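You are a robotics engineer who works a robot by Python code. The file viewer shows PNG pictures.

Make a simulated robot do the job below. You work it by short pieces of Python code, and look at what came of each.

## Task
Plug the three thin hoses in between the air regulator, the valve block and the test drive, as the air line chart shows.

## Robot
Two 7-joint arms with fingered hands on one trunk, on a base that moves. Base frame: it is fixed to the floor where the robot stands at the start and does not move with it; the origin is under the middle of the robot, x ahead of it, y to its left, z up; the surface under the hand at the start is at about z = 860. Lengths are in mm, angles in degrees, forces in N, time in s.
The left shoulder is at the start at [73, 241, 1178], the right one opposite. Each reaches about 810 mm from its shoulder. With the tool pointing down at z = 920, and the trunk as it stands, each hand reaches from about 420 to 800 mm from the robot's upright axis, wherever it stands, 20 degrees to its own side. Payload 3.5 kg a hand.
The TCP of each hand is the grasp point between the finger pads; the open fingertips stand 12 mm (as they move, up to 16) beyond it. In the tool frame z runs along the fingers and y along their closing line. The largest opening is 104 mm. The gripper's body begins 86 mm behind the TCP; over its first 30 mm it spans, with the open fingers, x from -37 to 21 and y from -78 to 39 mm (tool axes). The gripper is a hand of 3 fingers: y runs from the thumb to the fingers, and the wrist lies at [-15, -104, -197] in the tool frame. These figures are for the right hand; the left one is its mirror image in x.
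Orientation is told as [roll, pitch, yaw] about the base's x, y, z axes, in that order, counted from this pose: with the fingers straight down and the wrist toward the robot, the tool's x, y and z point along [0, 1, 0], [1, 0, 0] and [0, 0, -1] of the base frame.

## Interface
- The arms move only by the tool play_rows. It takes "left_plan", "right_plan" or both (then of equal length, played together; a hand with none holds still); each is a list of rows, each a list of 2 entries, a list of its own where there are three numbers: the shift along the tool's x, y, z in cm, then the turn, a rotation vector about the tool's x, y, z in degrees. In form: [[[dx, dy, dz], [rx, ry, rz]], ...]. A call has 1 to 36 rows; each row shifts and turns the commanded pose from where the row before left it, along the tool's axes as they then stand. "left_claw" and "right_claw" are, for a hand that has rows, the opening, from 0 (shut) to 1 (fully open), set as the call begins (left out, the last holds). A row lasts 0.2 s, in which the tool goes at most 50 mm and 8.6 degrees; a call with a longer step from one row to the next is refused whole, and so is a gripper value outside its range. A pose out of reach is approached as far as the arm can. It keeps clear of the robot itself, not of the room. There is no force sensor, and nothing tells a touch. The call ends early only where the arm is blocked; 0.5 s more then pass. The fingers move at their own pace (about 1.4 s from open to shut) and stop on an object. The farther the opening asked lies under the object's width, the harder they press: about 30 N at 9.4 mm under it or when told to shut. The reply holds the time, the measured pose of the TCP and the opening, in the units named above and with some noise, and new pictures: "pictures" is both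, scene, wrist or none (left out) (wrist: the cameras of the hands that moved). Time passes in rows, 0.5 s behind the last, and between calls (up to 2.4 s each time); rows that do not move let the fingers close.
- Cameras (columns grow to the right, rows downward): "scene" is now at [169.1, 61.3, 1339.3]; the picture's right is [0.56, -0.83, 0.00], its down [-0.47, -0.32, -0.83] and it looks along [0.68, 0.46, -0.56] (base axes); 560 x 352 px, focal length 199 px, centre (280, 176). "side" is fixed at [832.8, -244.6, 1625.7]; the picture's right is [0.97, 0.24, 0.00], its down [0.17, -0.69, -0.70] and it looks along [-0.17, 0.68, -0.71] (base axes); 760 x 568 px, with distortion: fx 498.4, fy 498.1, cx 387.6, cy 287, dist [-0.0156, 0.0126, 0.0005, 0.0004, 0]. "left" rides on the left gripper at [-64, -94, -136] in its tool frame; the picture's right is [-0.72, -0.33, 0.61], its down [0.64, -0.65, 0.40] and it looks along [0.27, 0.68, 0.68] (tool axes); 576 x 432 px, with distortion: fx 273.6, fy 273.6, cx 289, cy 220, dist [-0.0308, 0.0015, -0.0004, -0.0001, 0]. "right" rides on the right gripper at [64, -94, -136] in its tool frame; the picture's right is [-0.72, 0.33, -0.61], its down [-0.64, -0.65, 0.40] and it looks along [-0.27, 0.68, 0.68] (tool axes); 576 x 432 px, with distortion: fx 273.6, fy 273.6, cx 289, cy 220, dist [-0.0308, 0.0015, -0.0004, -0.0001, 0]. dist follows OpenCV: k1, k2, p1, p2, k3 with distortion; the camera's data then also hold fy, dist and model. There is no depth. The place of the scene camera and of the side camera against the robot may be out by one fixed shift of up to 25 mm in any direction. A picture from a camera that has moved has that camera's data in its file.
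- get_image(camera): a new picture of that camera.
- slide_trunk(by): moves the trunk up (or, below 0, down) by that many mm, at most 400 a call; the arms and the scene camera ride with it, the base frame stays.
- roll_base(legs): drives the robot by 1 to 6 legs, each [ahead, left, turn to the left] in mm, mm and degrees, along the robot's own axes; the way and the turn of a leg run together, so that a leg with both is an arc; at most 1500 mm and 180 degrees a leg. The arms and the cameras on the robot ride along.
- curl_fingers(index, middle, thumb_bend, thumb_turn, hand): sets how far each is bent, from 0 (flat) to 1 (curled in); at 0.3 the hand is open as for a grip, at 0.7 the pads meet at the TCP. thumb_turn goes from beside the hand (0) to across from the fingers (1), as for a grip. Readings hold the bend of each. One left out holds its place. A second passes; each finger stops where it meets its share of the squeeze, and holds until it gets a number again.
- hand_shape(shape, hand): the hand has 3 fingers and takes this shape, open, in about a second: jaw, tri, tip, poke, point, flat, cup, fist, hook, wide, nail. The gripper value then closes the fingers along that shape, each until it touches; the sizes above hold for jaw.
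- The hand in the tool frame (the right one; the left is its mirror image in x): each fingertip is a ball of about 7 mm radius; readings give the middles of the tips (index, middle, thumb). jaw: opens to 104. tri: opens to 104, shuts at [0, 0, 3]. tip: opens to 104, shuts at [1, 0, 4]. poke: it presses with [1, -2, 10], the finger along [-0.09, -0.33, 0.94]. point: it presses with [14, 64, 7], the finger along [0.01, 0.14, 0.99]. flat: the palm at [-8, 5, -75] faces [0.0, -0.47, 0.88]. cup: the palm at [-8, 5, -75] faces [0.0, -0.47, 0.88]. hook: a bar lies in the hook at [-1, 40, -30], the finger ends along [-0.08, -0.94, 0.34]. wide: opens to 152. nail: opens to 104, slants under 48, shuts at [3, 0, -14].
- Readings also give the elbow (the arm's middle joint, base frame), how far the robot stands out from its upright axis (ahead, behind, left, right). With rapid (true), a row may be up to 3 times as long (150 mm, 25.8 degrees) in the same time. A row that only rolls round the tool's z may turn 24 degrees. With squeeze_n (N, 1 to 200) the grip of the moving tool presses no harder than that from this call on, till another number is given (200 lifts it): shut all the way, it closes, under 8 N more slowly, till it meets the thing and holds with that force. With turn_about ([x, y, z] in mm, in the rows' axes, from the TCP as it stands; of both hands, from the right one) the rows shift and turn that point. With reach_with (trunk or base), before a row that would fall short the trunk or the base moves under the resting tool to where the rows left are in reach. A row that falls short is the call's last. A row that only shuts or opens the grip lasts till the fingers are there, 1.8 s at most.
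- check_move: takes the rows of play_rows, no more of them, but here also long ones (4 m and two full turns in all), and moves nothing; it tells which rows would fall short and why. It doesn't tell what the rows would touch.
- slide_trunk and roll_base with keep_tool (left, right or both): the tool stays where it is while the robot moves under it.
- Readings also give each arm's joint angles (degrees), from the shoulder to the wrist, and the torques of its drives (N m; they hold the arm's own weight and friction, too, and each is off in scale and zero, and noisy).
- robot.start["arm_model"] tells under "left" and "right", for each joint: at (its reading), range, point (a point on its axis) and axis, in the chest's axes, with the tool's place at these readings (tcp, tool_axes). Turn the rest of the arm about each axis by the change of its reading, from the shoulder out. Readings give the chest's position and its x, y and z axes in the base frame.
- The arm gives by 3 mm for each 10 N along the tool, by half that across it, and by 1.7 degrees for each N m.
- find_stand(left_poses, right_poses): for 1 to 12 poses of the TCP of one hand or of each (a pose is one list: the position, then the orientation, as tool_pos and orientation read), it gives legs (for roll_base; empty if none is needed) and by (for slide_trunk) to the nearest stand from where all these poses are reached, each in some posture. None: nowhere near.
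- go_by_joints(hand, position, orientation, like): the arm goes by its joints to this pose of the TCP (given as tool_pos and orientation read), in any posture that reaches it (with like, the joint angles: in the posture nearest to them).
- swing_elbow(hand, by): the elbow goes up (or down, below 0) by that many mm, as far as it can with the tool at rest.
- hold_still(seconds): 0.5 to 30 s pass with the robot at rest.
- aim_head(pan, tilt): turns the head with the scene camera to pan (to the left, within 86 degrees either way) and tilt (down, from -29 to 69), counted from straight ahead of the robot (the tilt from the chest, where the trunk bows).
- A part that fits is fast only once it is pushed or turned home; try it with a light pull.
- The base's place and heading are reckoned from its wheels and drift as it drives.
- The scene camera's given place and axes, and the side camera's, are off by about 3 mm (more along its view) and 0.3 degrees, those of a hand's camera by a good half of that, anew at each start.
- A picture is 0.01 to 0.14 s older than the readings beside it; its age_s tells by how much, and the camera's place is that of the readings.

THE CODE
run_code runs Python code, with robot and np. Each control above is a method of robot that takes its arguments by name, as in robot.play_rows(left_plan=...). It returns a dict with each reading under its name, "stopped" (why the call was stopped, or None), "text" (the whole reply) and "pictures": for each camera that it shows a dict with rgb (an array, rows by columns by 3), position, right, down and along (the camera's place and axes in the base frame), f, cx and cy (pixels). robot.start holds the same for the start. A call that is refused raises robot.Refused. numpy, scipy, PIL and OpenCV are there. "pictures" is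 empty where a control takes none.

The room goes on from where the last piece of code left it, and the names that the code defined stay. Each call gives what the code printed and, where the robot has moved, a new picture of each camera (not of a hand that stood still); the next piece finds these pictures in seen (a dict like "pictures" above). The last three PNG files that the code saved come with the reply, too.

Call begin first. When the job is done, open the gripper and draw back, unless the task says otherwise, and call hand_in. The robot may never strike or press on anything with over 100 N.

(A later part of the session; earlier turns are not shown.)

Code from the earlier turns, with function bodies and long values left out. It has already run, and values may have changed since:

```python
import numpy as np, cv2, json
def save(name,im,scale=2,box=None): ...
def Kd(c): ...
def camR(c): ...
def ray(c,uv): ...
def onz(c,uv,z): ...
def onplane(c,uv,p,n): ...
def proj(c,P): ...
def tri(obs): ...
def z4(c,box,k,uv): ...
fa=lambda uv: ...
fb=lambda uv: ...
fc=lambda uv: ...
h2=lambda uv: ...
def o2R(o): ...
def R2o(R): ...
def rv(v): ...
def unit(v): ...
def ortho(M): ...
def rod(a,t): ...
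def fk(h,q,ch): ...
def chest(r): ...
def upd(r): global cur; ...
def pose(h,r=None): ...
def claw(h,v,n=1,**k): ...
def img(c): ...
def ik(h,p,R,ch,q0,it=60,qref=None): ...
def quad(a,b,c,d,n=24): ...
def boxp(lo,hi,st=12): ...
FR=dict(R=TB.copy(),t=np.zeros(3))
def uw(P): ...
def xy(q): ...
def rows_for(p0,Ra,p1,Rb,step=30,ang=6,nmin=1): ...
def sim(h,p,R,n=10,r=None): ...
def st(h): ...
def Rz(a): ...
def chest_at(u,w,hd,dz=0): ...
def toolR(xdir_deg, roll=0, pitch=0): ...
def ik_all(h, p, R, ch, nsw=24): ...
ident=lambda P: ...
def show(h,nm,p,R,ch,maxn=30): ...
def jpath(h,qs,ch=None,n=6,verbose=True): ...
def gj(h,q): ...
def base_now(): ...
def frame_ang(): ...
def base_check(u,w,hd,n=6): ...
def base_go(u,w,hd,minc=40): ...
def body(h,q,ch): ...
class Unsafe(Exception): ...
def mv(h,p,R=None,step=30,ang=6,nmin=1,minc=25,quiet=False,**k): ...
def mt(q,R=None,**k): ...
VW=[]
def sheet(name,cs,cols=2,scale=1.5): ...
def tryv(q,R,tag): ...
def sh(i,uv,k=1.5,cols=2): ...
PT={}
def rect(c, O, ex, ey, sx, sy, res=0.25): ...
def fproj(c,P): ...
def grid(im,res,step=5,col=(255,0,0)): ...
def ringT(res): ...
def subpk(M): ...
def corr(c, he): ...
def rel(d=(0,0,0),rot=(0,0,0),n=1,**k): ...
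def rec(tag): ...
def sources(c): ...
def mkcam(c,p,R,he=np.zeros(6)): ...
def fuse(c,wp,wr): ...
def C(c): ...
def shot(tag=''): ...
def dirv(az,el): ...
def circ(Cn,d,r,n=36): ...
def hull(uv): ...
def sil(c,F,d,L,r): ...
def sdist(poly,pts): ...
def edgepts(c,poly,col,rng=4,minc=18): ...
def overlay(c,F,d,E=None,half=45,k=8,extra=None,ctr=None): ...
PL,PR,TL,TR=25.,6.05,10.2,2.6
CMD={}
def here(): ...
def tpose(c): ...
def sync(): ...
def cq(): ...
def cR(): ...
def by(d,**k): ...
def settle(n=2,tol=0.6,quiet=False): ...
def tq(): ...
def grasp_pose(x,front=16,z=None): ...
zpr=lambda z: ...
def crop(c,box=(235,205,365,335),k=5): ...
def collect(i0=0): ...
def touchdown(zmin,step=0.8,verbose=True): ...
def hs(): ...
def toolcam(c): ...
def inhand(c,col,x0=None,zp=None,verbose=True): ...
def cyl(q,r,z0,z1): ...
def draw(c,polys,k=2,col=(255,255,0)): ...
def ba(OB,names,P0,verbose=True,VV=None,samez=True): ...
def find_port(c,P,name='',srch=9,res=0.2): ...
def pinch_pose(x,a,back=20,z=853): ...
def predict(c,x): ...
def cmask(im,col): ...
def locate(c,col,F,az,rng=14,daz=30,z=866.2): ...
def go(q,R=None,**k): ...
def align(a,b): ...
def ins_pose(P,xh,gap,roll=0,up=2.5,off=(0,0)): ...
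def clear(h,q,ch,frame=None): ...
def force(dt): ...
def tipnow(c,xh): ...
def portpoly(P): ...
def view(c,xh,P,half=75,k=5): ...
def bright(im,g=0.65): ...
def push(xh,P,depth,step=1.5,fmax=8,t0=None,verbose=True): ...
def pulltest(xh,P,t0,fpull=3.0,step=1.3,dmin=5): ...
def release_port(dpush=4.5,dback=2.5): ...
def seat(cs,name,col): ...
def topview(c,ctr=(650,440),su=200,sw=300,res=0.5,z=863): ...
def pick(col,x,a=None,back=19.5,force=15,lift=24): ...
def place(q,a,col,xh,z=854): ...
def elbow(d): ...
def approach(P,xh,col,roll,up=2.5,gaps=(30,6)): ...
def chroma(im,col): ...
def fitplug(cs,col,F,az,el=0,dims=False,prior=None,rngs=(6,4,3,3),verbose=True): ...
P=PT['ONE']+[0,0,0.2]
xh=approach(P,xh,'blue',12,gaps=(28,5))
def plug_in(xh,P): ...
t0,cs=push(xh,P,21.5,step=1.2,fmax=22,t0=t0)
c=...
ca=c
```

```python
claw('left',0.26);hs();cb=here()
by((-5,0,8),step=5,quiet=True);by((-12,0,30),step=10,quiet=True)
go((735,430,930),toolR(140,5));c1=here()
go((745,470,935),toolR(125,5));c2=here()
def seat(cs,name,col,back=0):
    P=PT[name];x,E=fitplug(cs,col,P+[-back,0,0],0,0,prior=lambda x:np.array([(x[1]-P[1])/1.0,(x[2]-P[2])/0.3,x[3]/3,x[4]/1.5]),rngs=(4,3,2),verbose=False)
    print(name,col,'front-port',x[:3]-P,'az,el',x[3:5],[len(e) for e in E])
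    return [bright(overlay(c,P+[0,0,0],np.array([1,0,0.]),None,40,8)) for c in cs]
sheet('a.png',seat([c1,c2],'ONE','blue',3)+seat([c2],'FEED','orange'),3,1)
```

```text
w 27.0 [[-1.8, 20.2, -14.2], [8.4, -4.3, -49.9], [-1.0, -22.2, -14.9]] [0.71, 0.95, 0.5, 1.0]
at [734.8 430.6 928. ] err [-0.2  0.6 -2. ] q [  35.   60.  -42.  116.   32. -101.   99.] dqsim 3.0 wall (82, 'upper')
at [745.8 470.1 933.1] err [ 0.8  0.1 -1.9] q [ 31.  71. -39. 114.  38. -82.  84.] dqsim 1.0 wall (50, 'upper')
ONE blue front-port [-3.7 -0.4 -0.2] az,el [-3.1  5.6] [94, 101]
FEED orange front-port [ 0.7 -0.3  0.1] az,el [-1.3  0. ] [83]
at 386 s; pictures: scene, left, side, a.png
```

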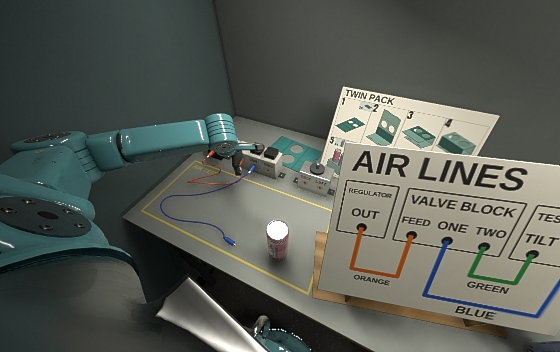

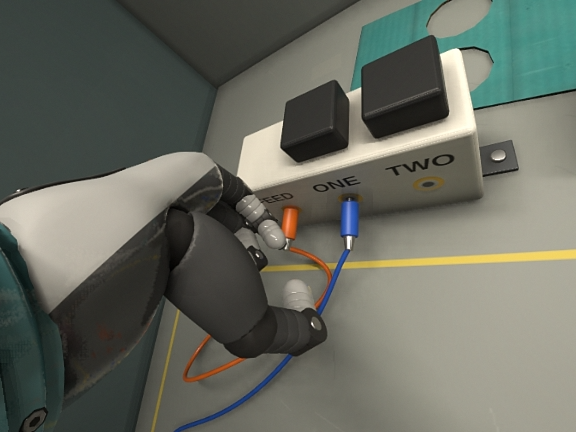

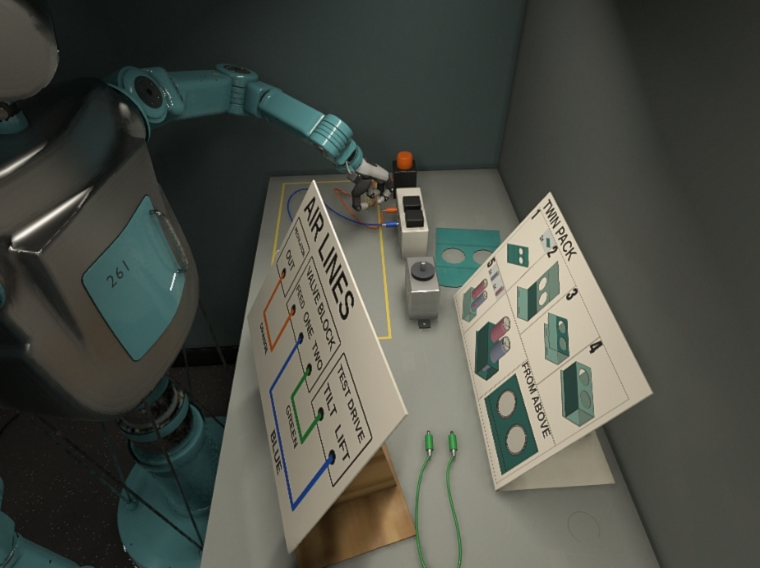

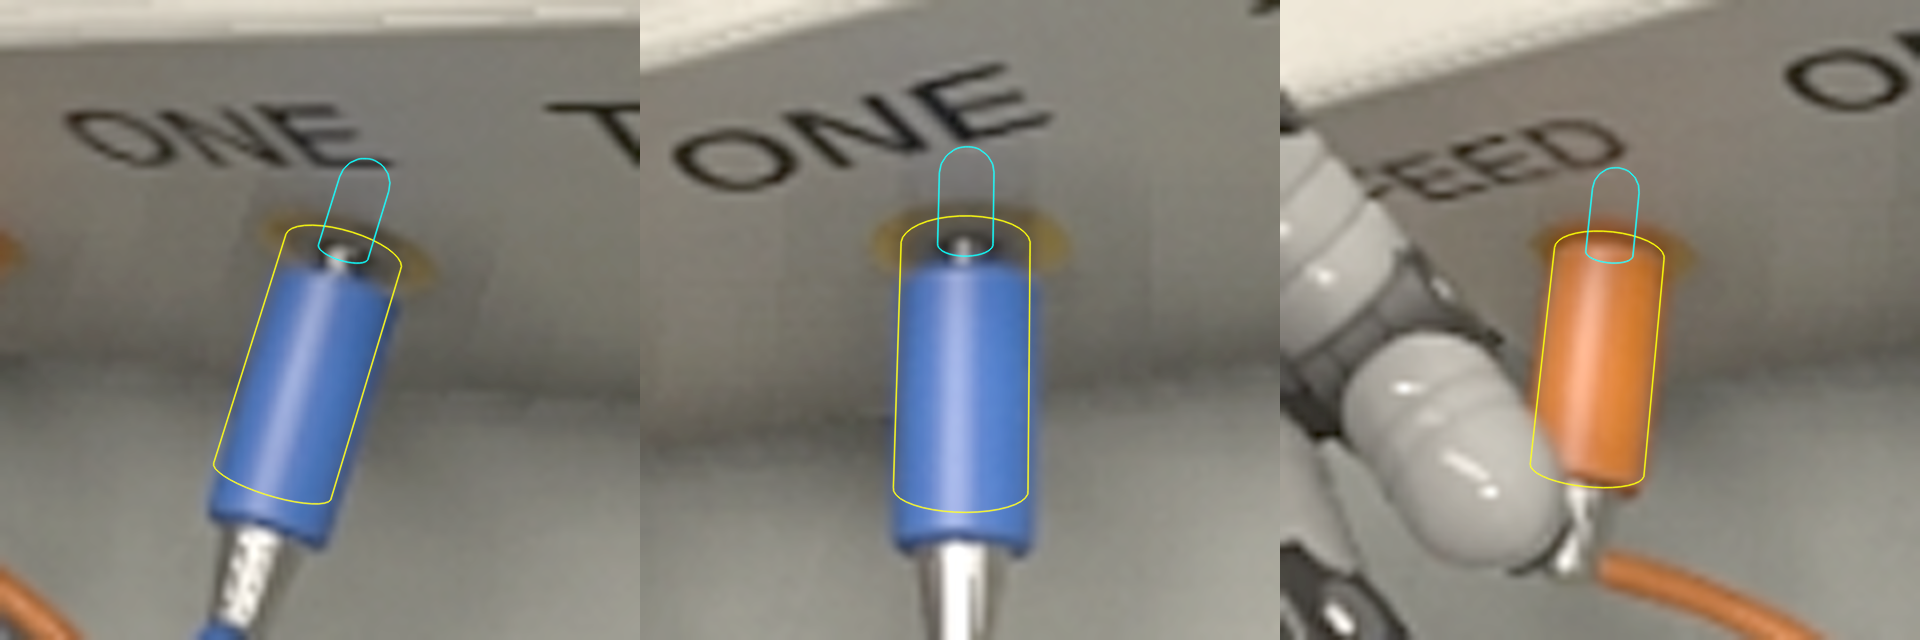

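```python
xr=np.array([23.5,-1.5,12.4,0,0,PL,PR,0.6])
P=PT['ONE']+[0,0,0.3]
elbow(-25)
q,R=ins_pose(P,xr,-6,roll=12,up=1.0)
R=Rz(2)@R
up_=-R[:,2]
go(q+up_*42+[-12,0,0],R,step=15);go(q+up_*18,R,step=8);settle(tol=0.4);go(q,R,step=6);c1=settle(n=3,tol=0.4)
upd(robot.hold_still(seconds=0.5));t0=tq()
claw('left',0.0,n=1,squeeze_n=6);upd(robot.hold_still(seconds=0.5));c2=here();hs();print(force(tq()-t0))
claw('left',0.0,n=3,squeeze_n=30);c3=here();hs();print(force(tq()-t0),tipnow(c3,xr)[0]-P)
sheet('a.png',[bright(crop(c,(255,215,345,305),5)) for c in (c1,c2,c3)],3,1)
```

```text
left uwz [745.5 470.2 933.3] o [ 0.1  5.3 52.7] q [ 24.9  68.  -30.6 114.8  36.2 -85.1  80.5] w 28.7 elb [ 450.6  607.6 1147.1]
    {'chart': (209, 'cam'), 'poster': (275, 'fing'), 'can': (154, 'cam'), 'can2': (648, 'cam'), 'wall': (55, 'upper'), 'table': (123, 'hand'), 'dev': (117, 'cam')}
at [767.8 458.8 929. ] err [-1.1  1.5  1.2] q [  41.   49.  -34.   95.   36. -115.  122.] dqsim 1.0 dev (83, 'cam')
at [780.7 452.4 905. ] err [-0.8  0.1  0.7] q [  43.   48.  -39.   90.   37. -110.  123.] dqsim 3.0 dev (59, 'cam')
settled, left [0.1 0.3 0.8] [-0.1  0.1  0. ]
at [782.4 447.3 888. ] err [ 0.5 -1.3  1.3] q [  43.   46.  -40.   87.   35. -108.  123.] dqsim 0.0 dev (41, 'cam')
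settled, left [ 0.1  0.2 -0.5] [0.2 0.1 0. ]
w 6.1 [[-3.8, 8.7, -12.5], [8.8, -4.0, -57.3], [-2.8, -12.6, -14.7]] [0.75, 0.99, 0.5, 1.0]
[-0.3 -1.4  2.3]
w 4.7 [[-3.2, 8.1, -13.1], [8.5, -1.8, -57.8], [-2.8, -12.1, -15.9]] [0.75, 1.0, 0.5, 1.0]
[-1.1 -1.5  2.8] [ 6.2  1.6 -0.2]
at 397 s; pictures: scene, left, side, a.png
```

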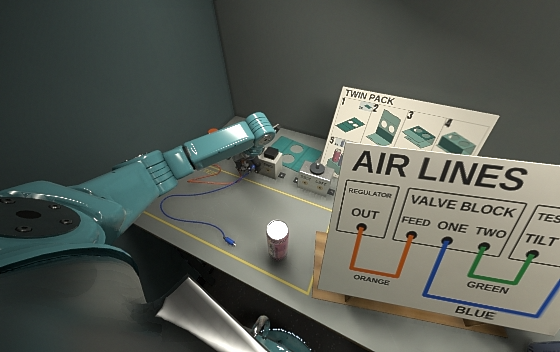

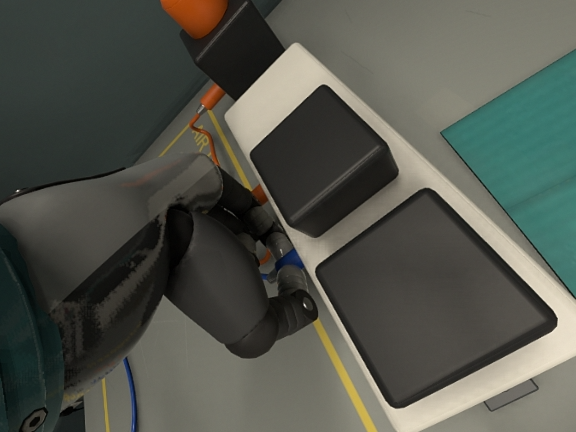

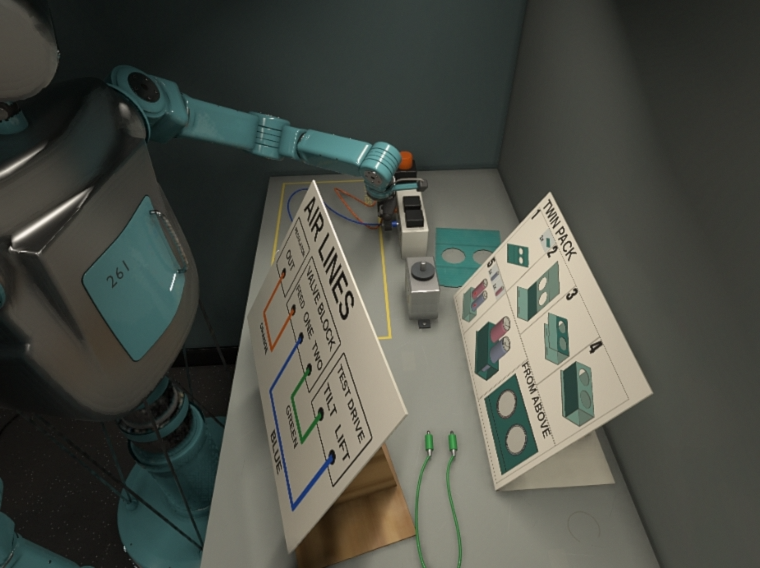

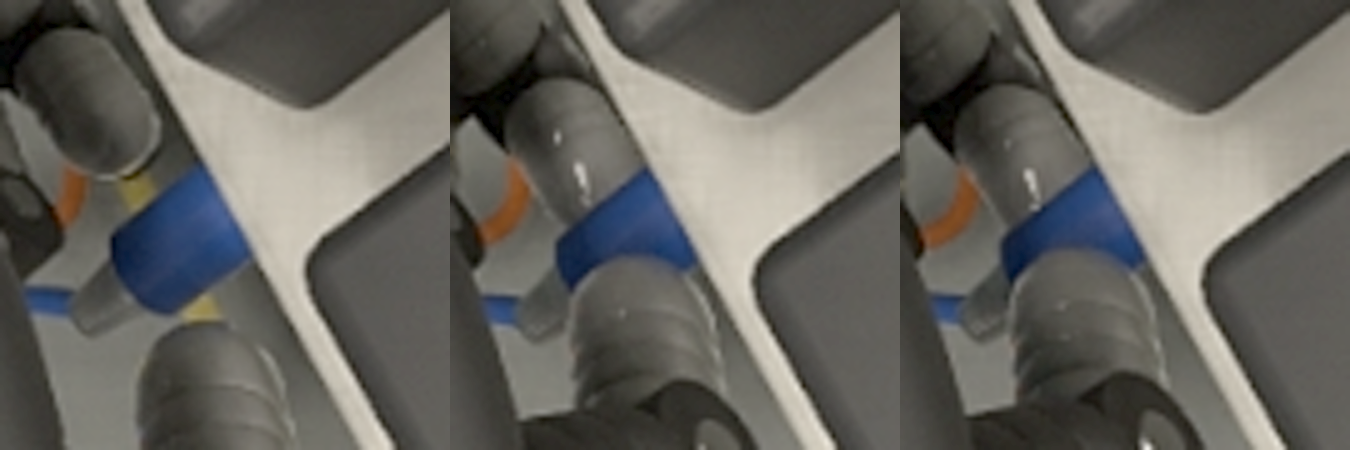

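```python
def push2(xh,P,t0,steps,gain=0.3,fmax=27):
    cs=[];prev=None
    for s_ in steps:
        F=force(tq()-t0);lat=-gain*np.where(np.abs(F[1:])>0.5,F[1:],0).clip(-3,3)
        by((s_,lat[0],lat[1]+0.08*s_),quiet=True);c=here();cs.append(c);t,x=tipnow(c,xh);F=force(tq()-t0)
        tc=cq()+cR()@toolR(180).T@(xh[:3]+TL*dirv(xh[3],xh[4]))
        print('cmd',tc-P,'tip',t-P,'F',F,'idx',c['tips'][0],'th',c['tips'][2])
        if F[0]>fmax: break
    return cs
import builtins
cs=push2(xr,P,t0,[0,0,2,2,2,2,2.5,2.5],fmax=21)
sheet('a.png',[bright(crop(c,(255,215,345,305),5)) for c in cs[-8:]],4,1)
```

```text
cmd [ 5.9  1.6 -0.8] tip [ 6.2  1.3 -0.1] F [-0.9 -1.4  2.4] idx [ -3.2   8.1 -13.1] th [ -2.8 -12.1 -15.9]
cmd [ 5.9  2.  -1.5] tip [ 6.4  1.6 -0.8] F [-1.9 -0.5  1.7] idx [ -3.2   8.1 -13.1] th [ -2.8 -12.1 -15.9]
cmd [ 7.9  2.  -1.9] tip [ 6.3  2.9 -2.2] F [ 2.1  0.4 -0.7] idx [ -3.2   8.1 -13.1] th [ -2.5 -12.6 -16.1]
cmd [ 9.9  2.  -1.5] tip [ 7.1  3.3 -2.1] F [ 7.  -0.2  1. ] idx [ -3.2   8.1 -13.1] th [ -2.5 -12.6 -16.1]
cmd [11.9  2.  -1.7] tip [ 7.3  3.  -2.8] F [ 8.7 -1.7  1.4] idx [ -3.2   8.1 -13.1] th [ -0.8 -12.8 -15.6]
cmd [13.9  2.5 -1.9] tip [ 7.7  3.  -2.7] F [11.9 -0.8 -0.5] idx [ -3.2   8.1 -13.1] th [ -0.8 -12.8 -15.6]
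cmd [16.4  2.8 -1.7] tip [ 9.   3.3 -3.3] F [16.3 -0.5 -0.3] idx [ -3.2   8.1 -13.1] th [ -0.2 -12.1 -16.5]
FAR OFF [-7.7 -2.1 -2.8] clock: 401.0
left_tool_pos: [612.7, 668.5, 882.4]
left_orientation: [-1.0, 11.8, 109.7]
left_gripper_width: 4.3
left_shape: nail
left_bend: [0.75, 1.0, 0.5, 1.0]
left_fingertips: [[-3.2, 8.1, -13.1], [8.9, -2.0, -58.6], [0.5, -12.9, -16.1]]
left_joint angles: [43.4, 45.5, -40.6, 84.7, 34.4, -106.7, 
cmd [18.9  2.8 -1.5] tip [10.4  3.9 -3.9] F [19.9 -0.5 -0.8] idx [ -3.2   8.1 -13.1] th [  0.5 -12.9 -16.1]
at 401 s; pictures: scene, left, side, a.png
```

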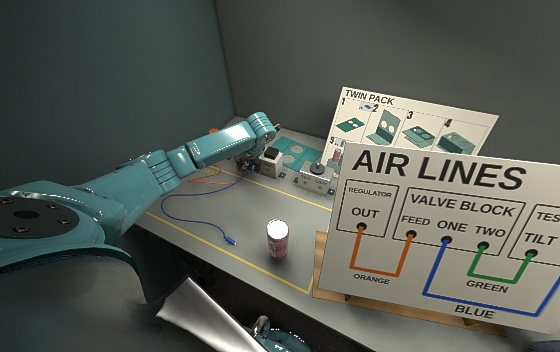

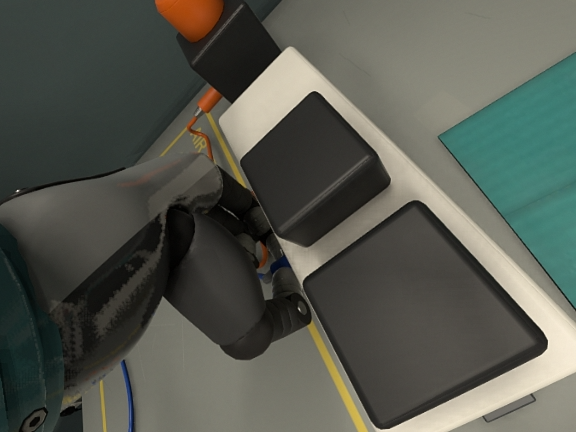

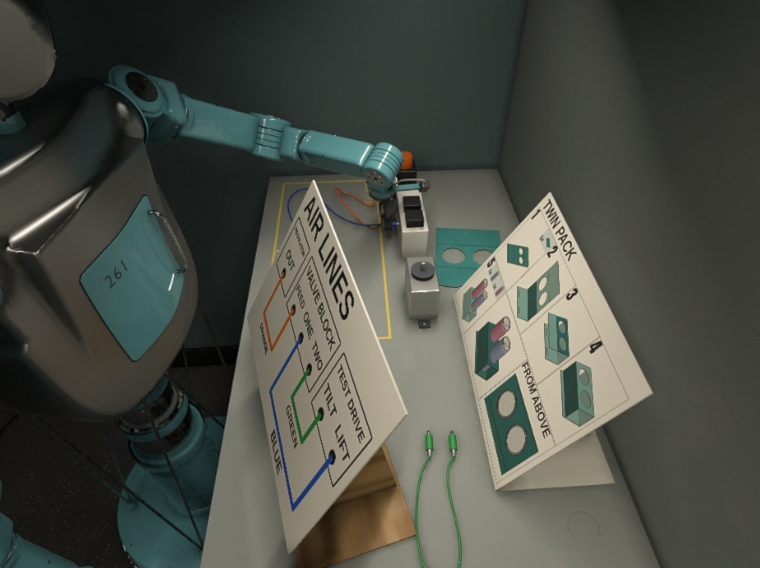

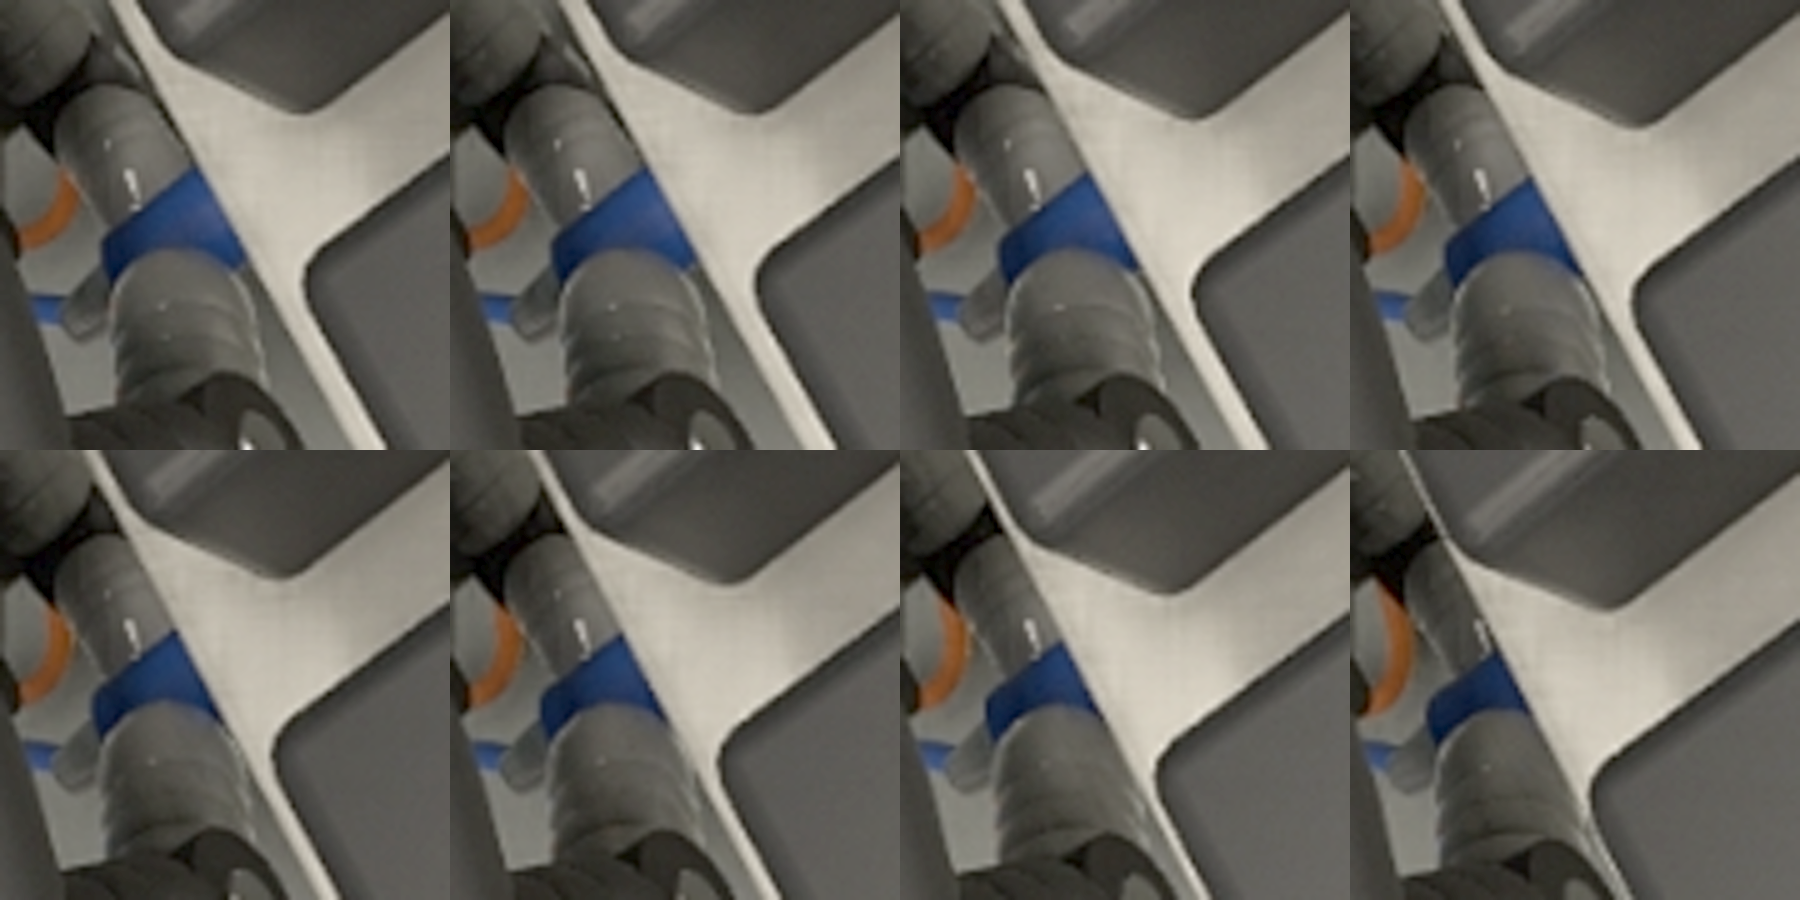

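```python
def ideal(c,P,depth,half=32,k=7):
    F=P+np.array([-TL+depth,0,0]);d=np.array([1,0,0.])
    sl=[np.vstack([circ(F-25*d,d,4.2),circ(F-34*d,d,2.6)])]
    im=overlay(c,F,d,None,half,k,[np.array([F-45*d,F]),circ(F-34*d,d,2.6)],ctr=F-22*d)
    return bright(im)
def sel(name,lo,hi,i0=0,i1=None):
    out=[]
    for i in range(i0,i1 or len(VW)):
        p=uw(VW[i]['tp'])
        if abs(p[1]-PT[name][1])<6 and lo<p[0]<hi and abs(p[2]-886)<6: out.append(i)
    return out
for n_ in('OUT','FEED','ONE'): print(n_,[(i,round(uw(C(VW[i])['tp'])[0],1)) for i in sel(n_,780.5,800)])
```

```text
OUT [(121, np.float64(781.3)), (122, np.float64(782.8)), (123, np.float64(783.2)), (124, np.float64(783.7)), (125, np.float64(784.9)), (126, np.float64(785.2)), (127, np.float64(785.7)), (128, np.float64(786.1)), (129, np.float64(789.2)), (130, np.float64(790.1)), (131, np.float64(790.0)), (132, np.float64(790.2)), (133, np.float64(790.4)), (134, np.float64(790.2)), (135, np.float64(789.5)), (136, np.float64(789.3)), (137, np.float64(788.7)), (138, np.float64(789.4)), (139, np.float64(789.2)), (140, np.float64(787.7)), (141, np.float64(786.4))]
FEED [(221, np.float64(781.7)), (222, np.float64(782.4)), (223, np.float64(783.2)), (224, np.float64(783.5)), (225, np.float64(783.8)), (226, np.float64(786.8)), (227, np.float64(787.6)), (228, np.float64(788.0)), (229, np.float64(788.1)), (230, np.float64(788.5)), (231, np.float64(788.1)), (232, np.float64(788.1)), (233, np.float64(787.5)), (234, np.float64(786.4))]
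ONE [(271, np.float64(780.9)), (272, np.float64(782.3)), (273, np.float64(782.8)), (274, np.float64(783.0)), (275, np.float64(783.7)), (276, np.float64(784.4)), (277, np.float64(785.3)), (278, np.float64(785.4)), (279, np.float64(787.2)), (280, np.float64(787.8)), (281, np.float64(788.1)), (282, np.float64(789.5)), (283, np.float64(789.7)), (284, np.float64(789.1)), (285, np.float64(788.1)), (286, np.float64(788.0)), (287, np.float64(787.5)), (288, np.float64(787.1)), (289, np.float64(786.7)), (290, np.float64(787.7)), (297, np.float64(781.9)), (298, np.float64(781.9)), (299, np.float64(781.8)), (300, np.float64(781.9)), (301, np.float64(782.2)), (302, np.float64(782.2)), (303, np.float64(782.4)), (304, np.float64(782.4)), (305, np.float64(783.1)), (306, np.float64(783.3)), (307, np.float64(783.7)), (308, np.float64(785.0)), (309, np.float64(786.3))]
at 401 s; pictures: none, as the robot has not moved
```

```python
ims=[ideal(C(VW[i]),PT[n_],d_) for n_,i,d_ in[('OUT',128,6.5),('OUT',133,10),('FEED',225,6.3),('FEED',230,10),('ONE',275,6.3),('ONE',277,6.5),('ONE',282,7),('ONE',289,6.3),('ONE',299,6),('ONE',301,6),('ONE',307,6.3),('ONE',309,6.5)]]
sheet('a.png',ims,4,1)
```

```text
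at 401 s; pictures: a.png
```

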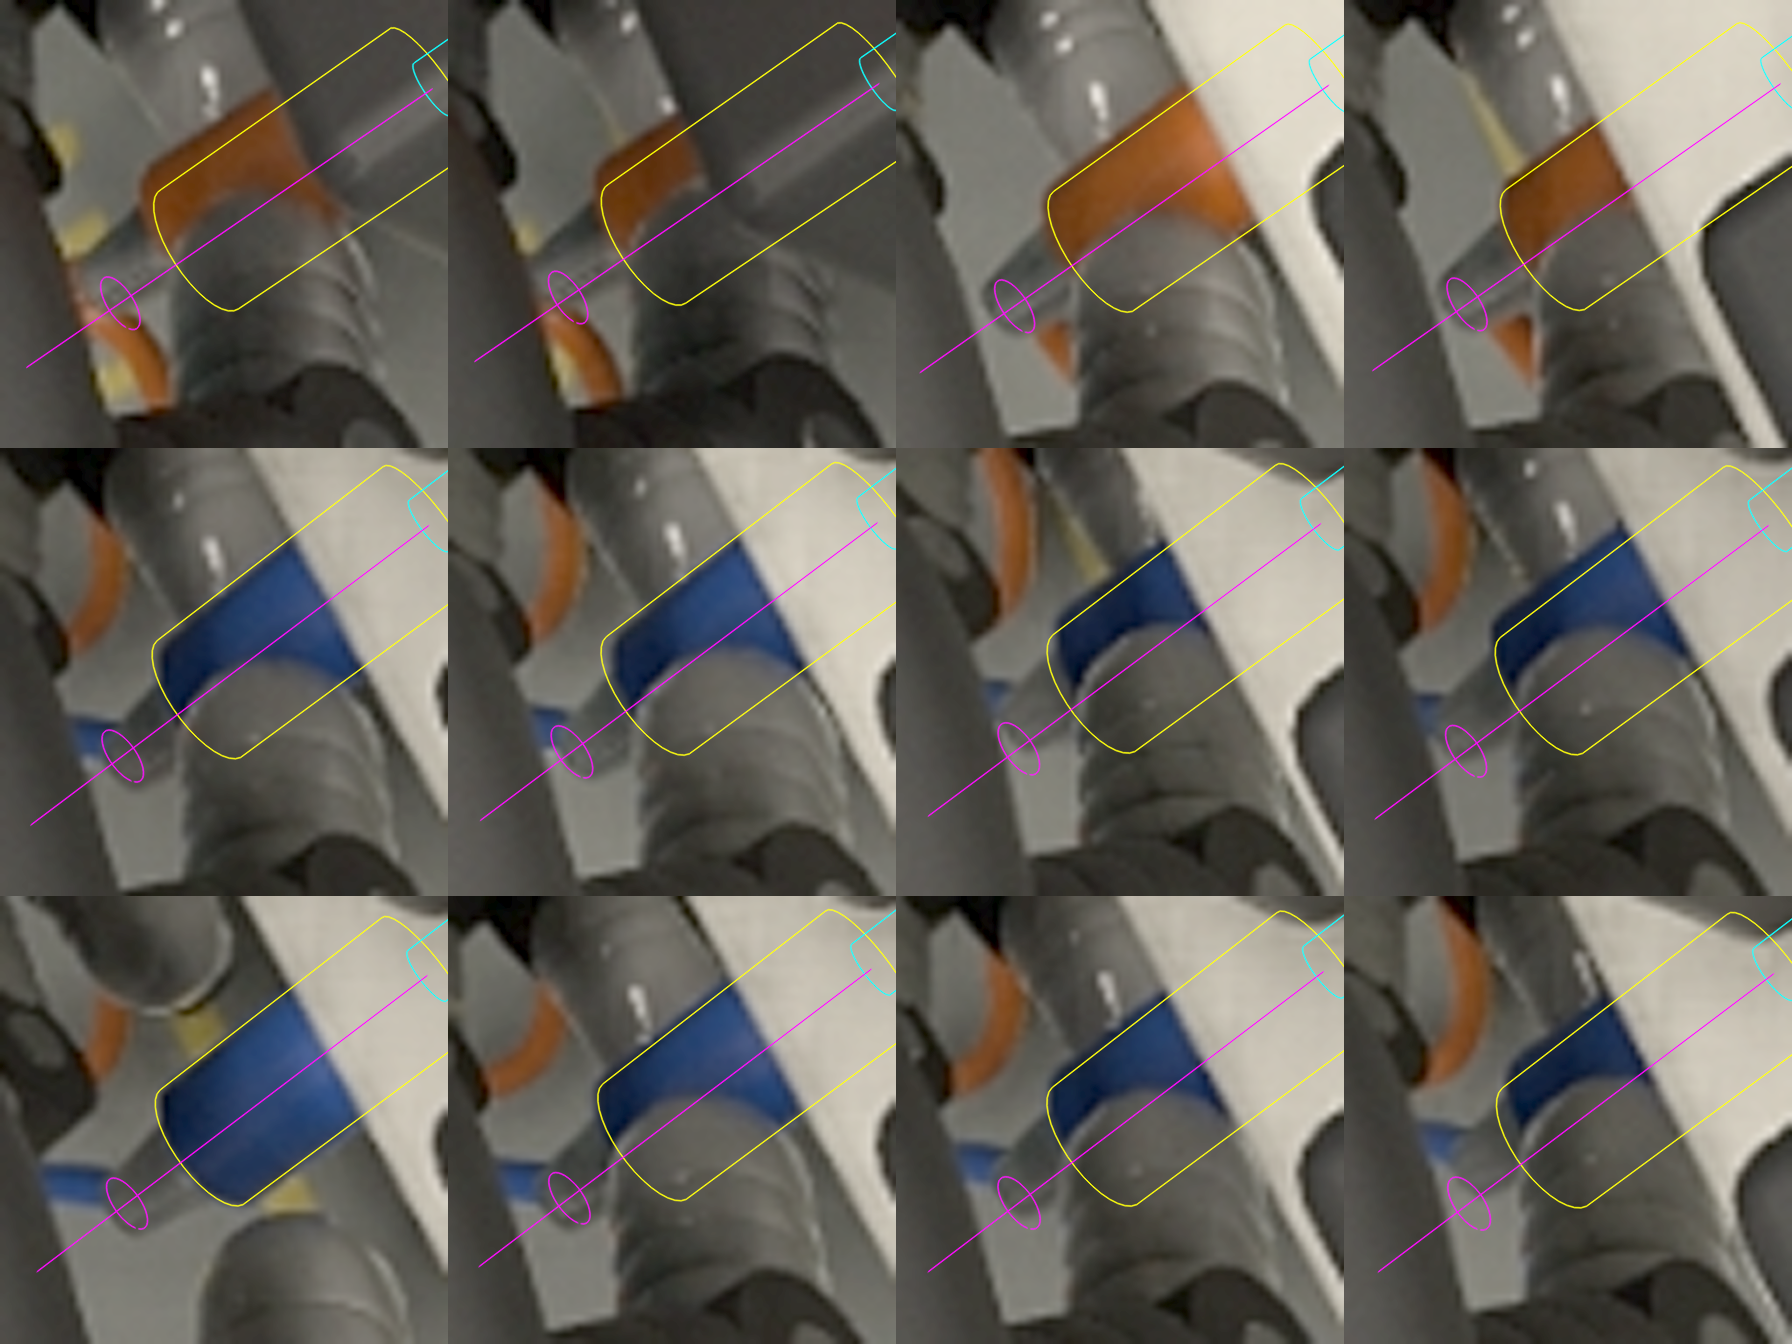

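```python
def report(xh,P,t0):
    c=here();t,x=tipnow(c,xh);F=force(tq()-t0);tc=cq()+cR()@toolR(180).T@(xh[:3]+TL*dirv(xh[3],xh[4]))
    print('cmd',tc-P,'tip',t-P,'F',F,'idx',c['tips'][0],'th',c['tips'][2]);return c,t-P,F
def nudge(d):
    d=FR['R']@np.array(d,float);rel(d@CMD['R']);CMD['p']=CMD['p']+d
cs=[];c,t,Fp=report(xr,P,t0)
for i in range(7):
    nudge((0,-0.6,0.85));c,t,F=report(xr,P,t0);cs.append(c)
    if F[0]<Fp[0]-2.5 or np.hypot(F[1],F[2])>7: break
    Fp=F
sheet('a.png',[ideal(c,PT['ONE'],6.5) for c in cs],4,1)
```

```text
cmd [18.9  2.8 -1.5] tip [10.4  3.9 -3.9] F [19.9 -0.5 -0.8] idx [ -3.2   8.1 -13.1] th [  0.5 -12.9 -16.1]
cmd [18.9  2.2 -0.7] tip [10.5  4.1 -3.7] F [18.8 -2.3  1.9] idx [ -3.2   8.1 -13.1] th [  0.5 -12.9 -16.1]
cmd [18.9  1.6  0.2] tip [10.6  4.1 -3.6] F [18.8 -2.3  1.7] idx [ -3.2   8.1 -13.1] th [  0.5 -12.9 -16.1]
cmd [18.9  1.   1. ] tip [10.5  4.7 -2.3] F [19.7 -3.   2.2] idx [ -3.2   8.1 -13.1] th [  0.6 -11.3 -15.7]
cmd [18.9  0.4  1.9] tip [10.7  4.3 -2.1] F [18.6 -5.1  3.8] idx [ -3.    9.2 -13.1] th [  0.6 -11.3 -15.7]
cmd [18.9 -0.2  2.7] tip [10.6  4.8 -2.1] F [18.3 -5.3  4.2] idx [ -3.    9.2 -13.1] th [  0.6 -11.3 -15.7]
cmd [18.9 -0.8  3.6] tip [13.5  2.6 -0.1] F [13.6 -5.6  3.8] idx [ -3.    9.2 -13.1] th [  0.1 -12.  -16.4]
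at 403 s; pictures: scene, left, side, a.png
```

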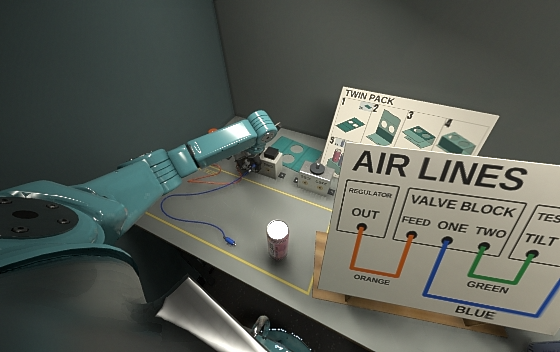

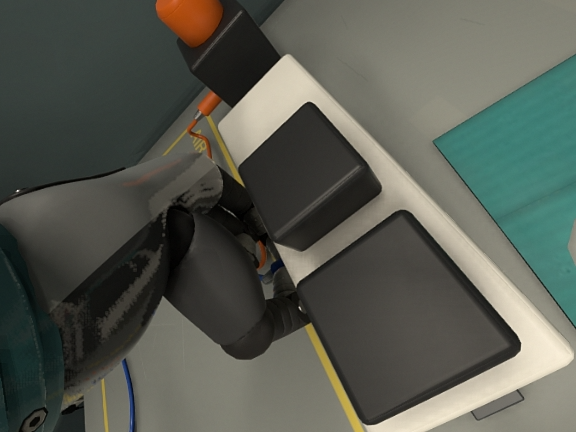

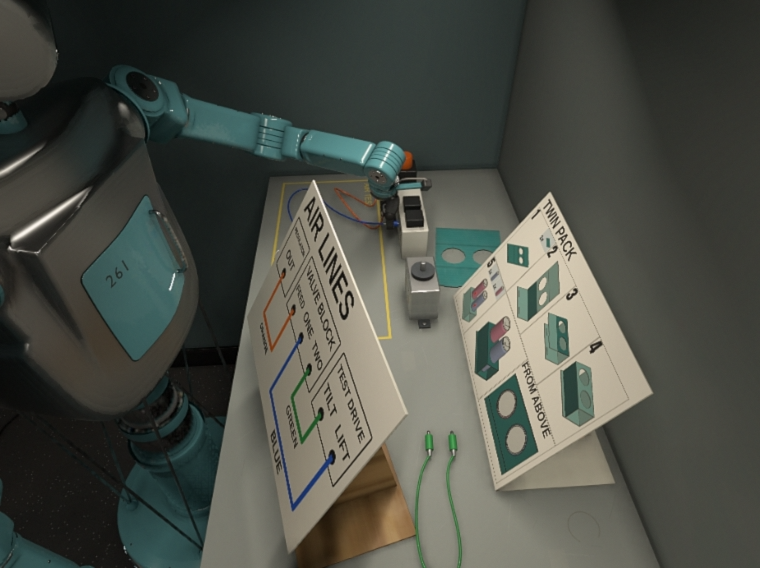

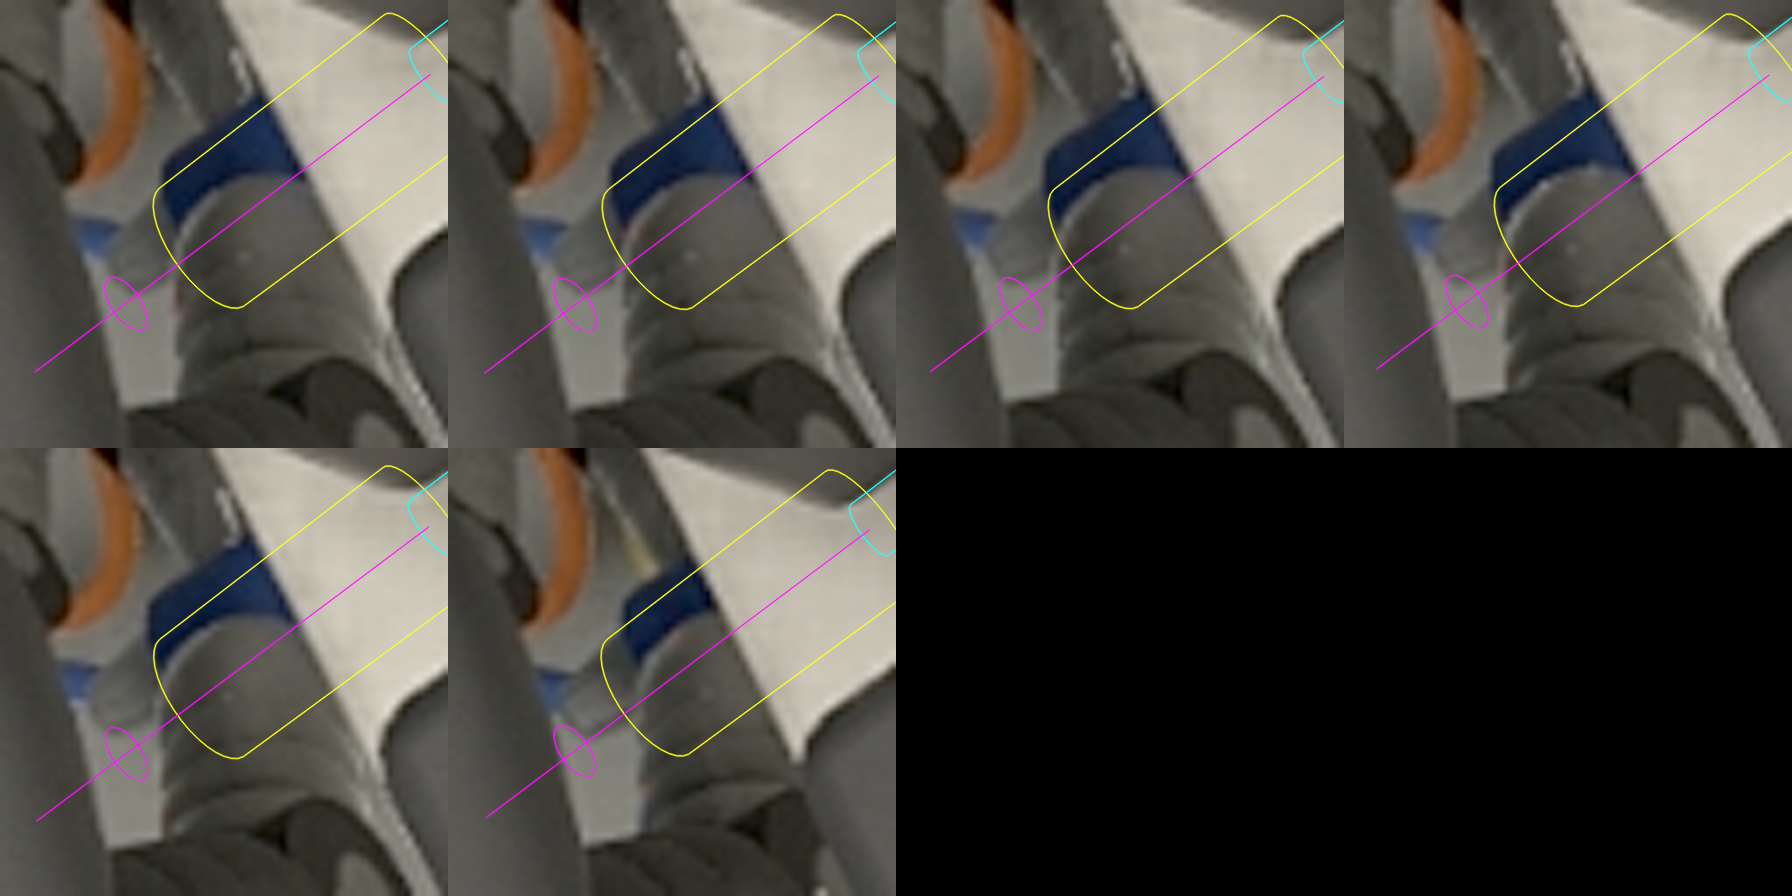

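```python
import inspect
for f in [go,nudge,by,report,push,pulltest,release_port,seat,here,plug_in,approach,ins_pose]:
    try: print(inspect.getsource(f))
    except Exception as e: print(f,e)
```

```text
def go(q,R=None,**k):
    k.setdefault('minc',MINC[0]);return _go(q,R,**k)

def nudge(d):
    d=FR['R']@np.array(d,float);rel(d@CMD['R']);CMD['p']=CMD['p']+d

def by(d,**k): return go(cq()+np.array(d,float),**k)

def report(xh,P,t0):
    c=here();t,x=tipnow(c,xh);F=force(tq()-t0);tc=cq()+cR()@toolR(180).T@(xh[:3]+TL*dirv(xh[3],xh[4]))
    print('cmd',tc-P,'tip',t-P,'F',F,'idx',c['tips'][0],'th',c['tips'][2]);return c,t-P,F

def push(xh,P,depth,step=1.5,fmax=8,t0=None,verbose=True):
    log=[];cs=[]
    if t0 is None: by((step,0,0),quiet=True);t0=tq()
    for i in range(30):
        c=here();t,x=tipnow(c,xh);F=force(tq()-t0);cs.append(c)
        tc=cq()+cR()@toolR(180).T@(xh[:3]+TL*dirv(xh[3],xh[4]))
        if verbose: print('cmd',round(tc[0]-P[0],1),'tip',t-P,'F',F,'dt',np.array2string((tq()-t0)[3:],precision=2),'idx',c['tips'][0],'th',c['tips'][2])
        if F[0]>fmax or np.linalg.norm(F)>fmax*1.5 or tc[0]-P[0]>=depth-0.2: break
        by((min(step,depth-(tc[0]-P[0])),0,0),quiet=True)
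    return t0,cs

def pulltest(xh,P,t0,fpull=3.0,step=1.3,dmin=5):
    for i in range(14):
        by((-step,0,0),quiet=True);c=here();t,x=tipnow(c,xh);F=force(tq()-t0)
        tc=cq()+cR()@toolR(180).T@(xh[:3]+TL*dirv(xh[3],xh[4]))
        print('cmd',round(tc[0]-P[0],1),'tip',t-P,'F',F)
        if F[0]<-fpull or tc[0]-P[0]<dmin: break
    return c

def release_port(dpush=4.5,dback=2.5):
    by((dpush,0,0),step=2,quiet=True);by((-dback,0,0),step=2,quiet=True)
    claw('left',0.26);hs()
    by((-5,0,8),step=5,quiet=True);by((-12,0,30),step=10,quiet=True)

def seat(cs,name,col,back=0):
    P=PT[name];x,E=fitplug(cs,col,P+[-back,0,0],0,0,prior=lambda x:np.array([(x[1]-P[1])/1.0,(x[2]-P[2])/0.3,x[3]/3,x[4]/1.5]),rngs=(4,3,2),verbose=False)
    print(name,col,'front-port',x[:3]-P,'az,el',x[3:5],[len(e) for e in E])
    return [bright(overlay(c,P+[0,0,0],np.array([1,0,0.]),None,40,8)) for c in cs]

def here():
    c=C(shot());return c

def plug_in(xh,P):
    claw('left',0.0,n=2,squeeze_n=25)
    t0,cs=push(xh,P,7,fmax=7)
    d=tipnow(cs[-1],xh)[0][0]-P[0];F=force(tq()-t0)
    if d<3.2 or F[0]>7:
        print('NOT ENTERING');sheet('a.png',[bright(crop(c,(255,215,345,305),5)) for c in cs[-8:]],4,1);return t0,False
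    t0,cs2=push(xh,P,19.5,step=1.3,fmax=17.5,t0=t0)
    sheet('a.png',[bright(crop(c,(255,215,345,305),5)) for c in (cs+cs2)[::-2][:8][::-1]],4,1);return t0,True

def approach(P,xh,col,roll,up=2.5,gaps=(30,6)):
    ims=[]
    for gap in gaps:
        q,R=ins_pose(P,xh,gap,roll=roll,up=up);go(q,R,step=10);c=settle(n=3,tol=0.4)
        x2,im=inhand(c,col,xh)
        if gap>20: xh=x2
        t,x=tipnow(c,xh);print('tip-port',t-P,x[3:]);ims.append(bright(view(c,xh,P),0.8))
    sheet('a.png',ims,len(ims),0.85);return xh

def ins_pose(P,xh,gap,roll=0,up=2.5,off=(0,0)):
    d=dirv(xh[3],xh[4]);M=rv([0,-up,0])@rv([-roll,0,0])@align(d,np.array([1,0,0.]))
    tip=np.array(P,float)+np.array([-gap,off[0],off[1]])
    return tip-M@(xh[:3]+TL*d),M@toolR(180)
at 403 s; pictures: none, as the robot has not moved
```

```python
c,tp,F=report(xr,P,t0)
print(xr,cq(),cR())
sheet('a.png',[bright(crop(c,(215,175,385,345),4)),bright(crop(c,(0,0,576,432),1.57))],2,1)
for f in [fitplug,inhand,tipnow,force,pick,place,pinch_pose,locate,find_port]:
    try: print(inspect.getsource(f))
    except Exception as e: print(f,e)
```

```text
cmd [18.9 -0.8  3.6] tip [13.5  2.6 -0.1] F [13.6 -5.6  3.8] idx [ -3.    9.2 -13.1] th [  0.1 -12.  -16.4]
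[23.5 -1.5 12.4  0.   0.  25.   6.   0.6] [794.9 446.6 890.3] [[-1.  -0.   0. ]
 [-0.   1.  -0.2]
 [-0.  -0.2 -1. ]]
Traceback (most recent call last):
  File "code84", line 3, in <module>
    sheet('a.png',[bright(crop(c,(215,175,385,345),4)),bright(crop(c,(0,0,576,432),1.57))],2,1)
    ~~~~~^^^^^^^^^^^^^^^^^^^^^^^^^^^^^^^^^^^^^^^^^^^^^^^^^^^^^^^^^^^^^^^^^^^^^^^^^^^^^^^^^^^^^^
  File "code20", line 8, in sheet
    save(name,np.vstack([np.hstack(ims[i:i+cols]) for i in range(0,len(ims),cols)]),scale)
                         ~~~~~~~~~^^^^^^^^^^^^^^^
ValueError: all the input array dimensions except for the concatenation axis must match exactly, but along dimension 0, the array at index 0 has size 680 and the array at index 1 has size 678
at 403 s; pictures: none, as the robot has not moved
```

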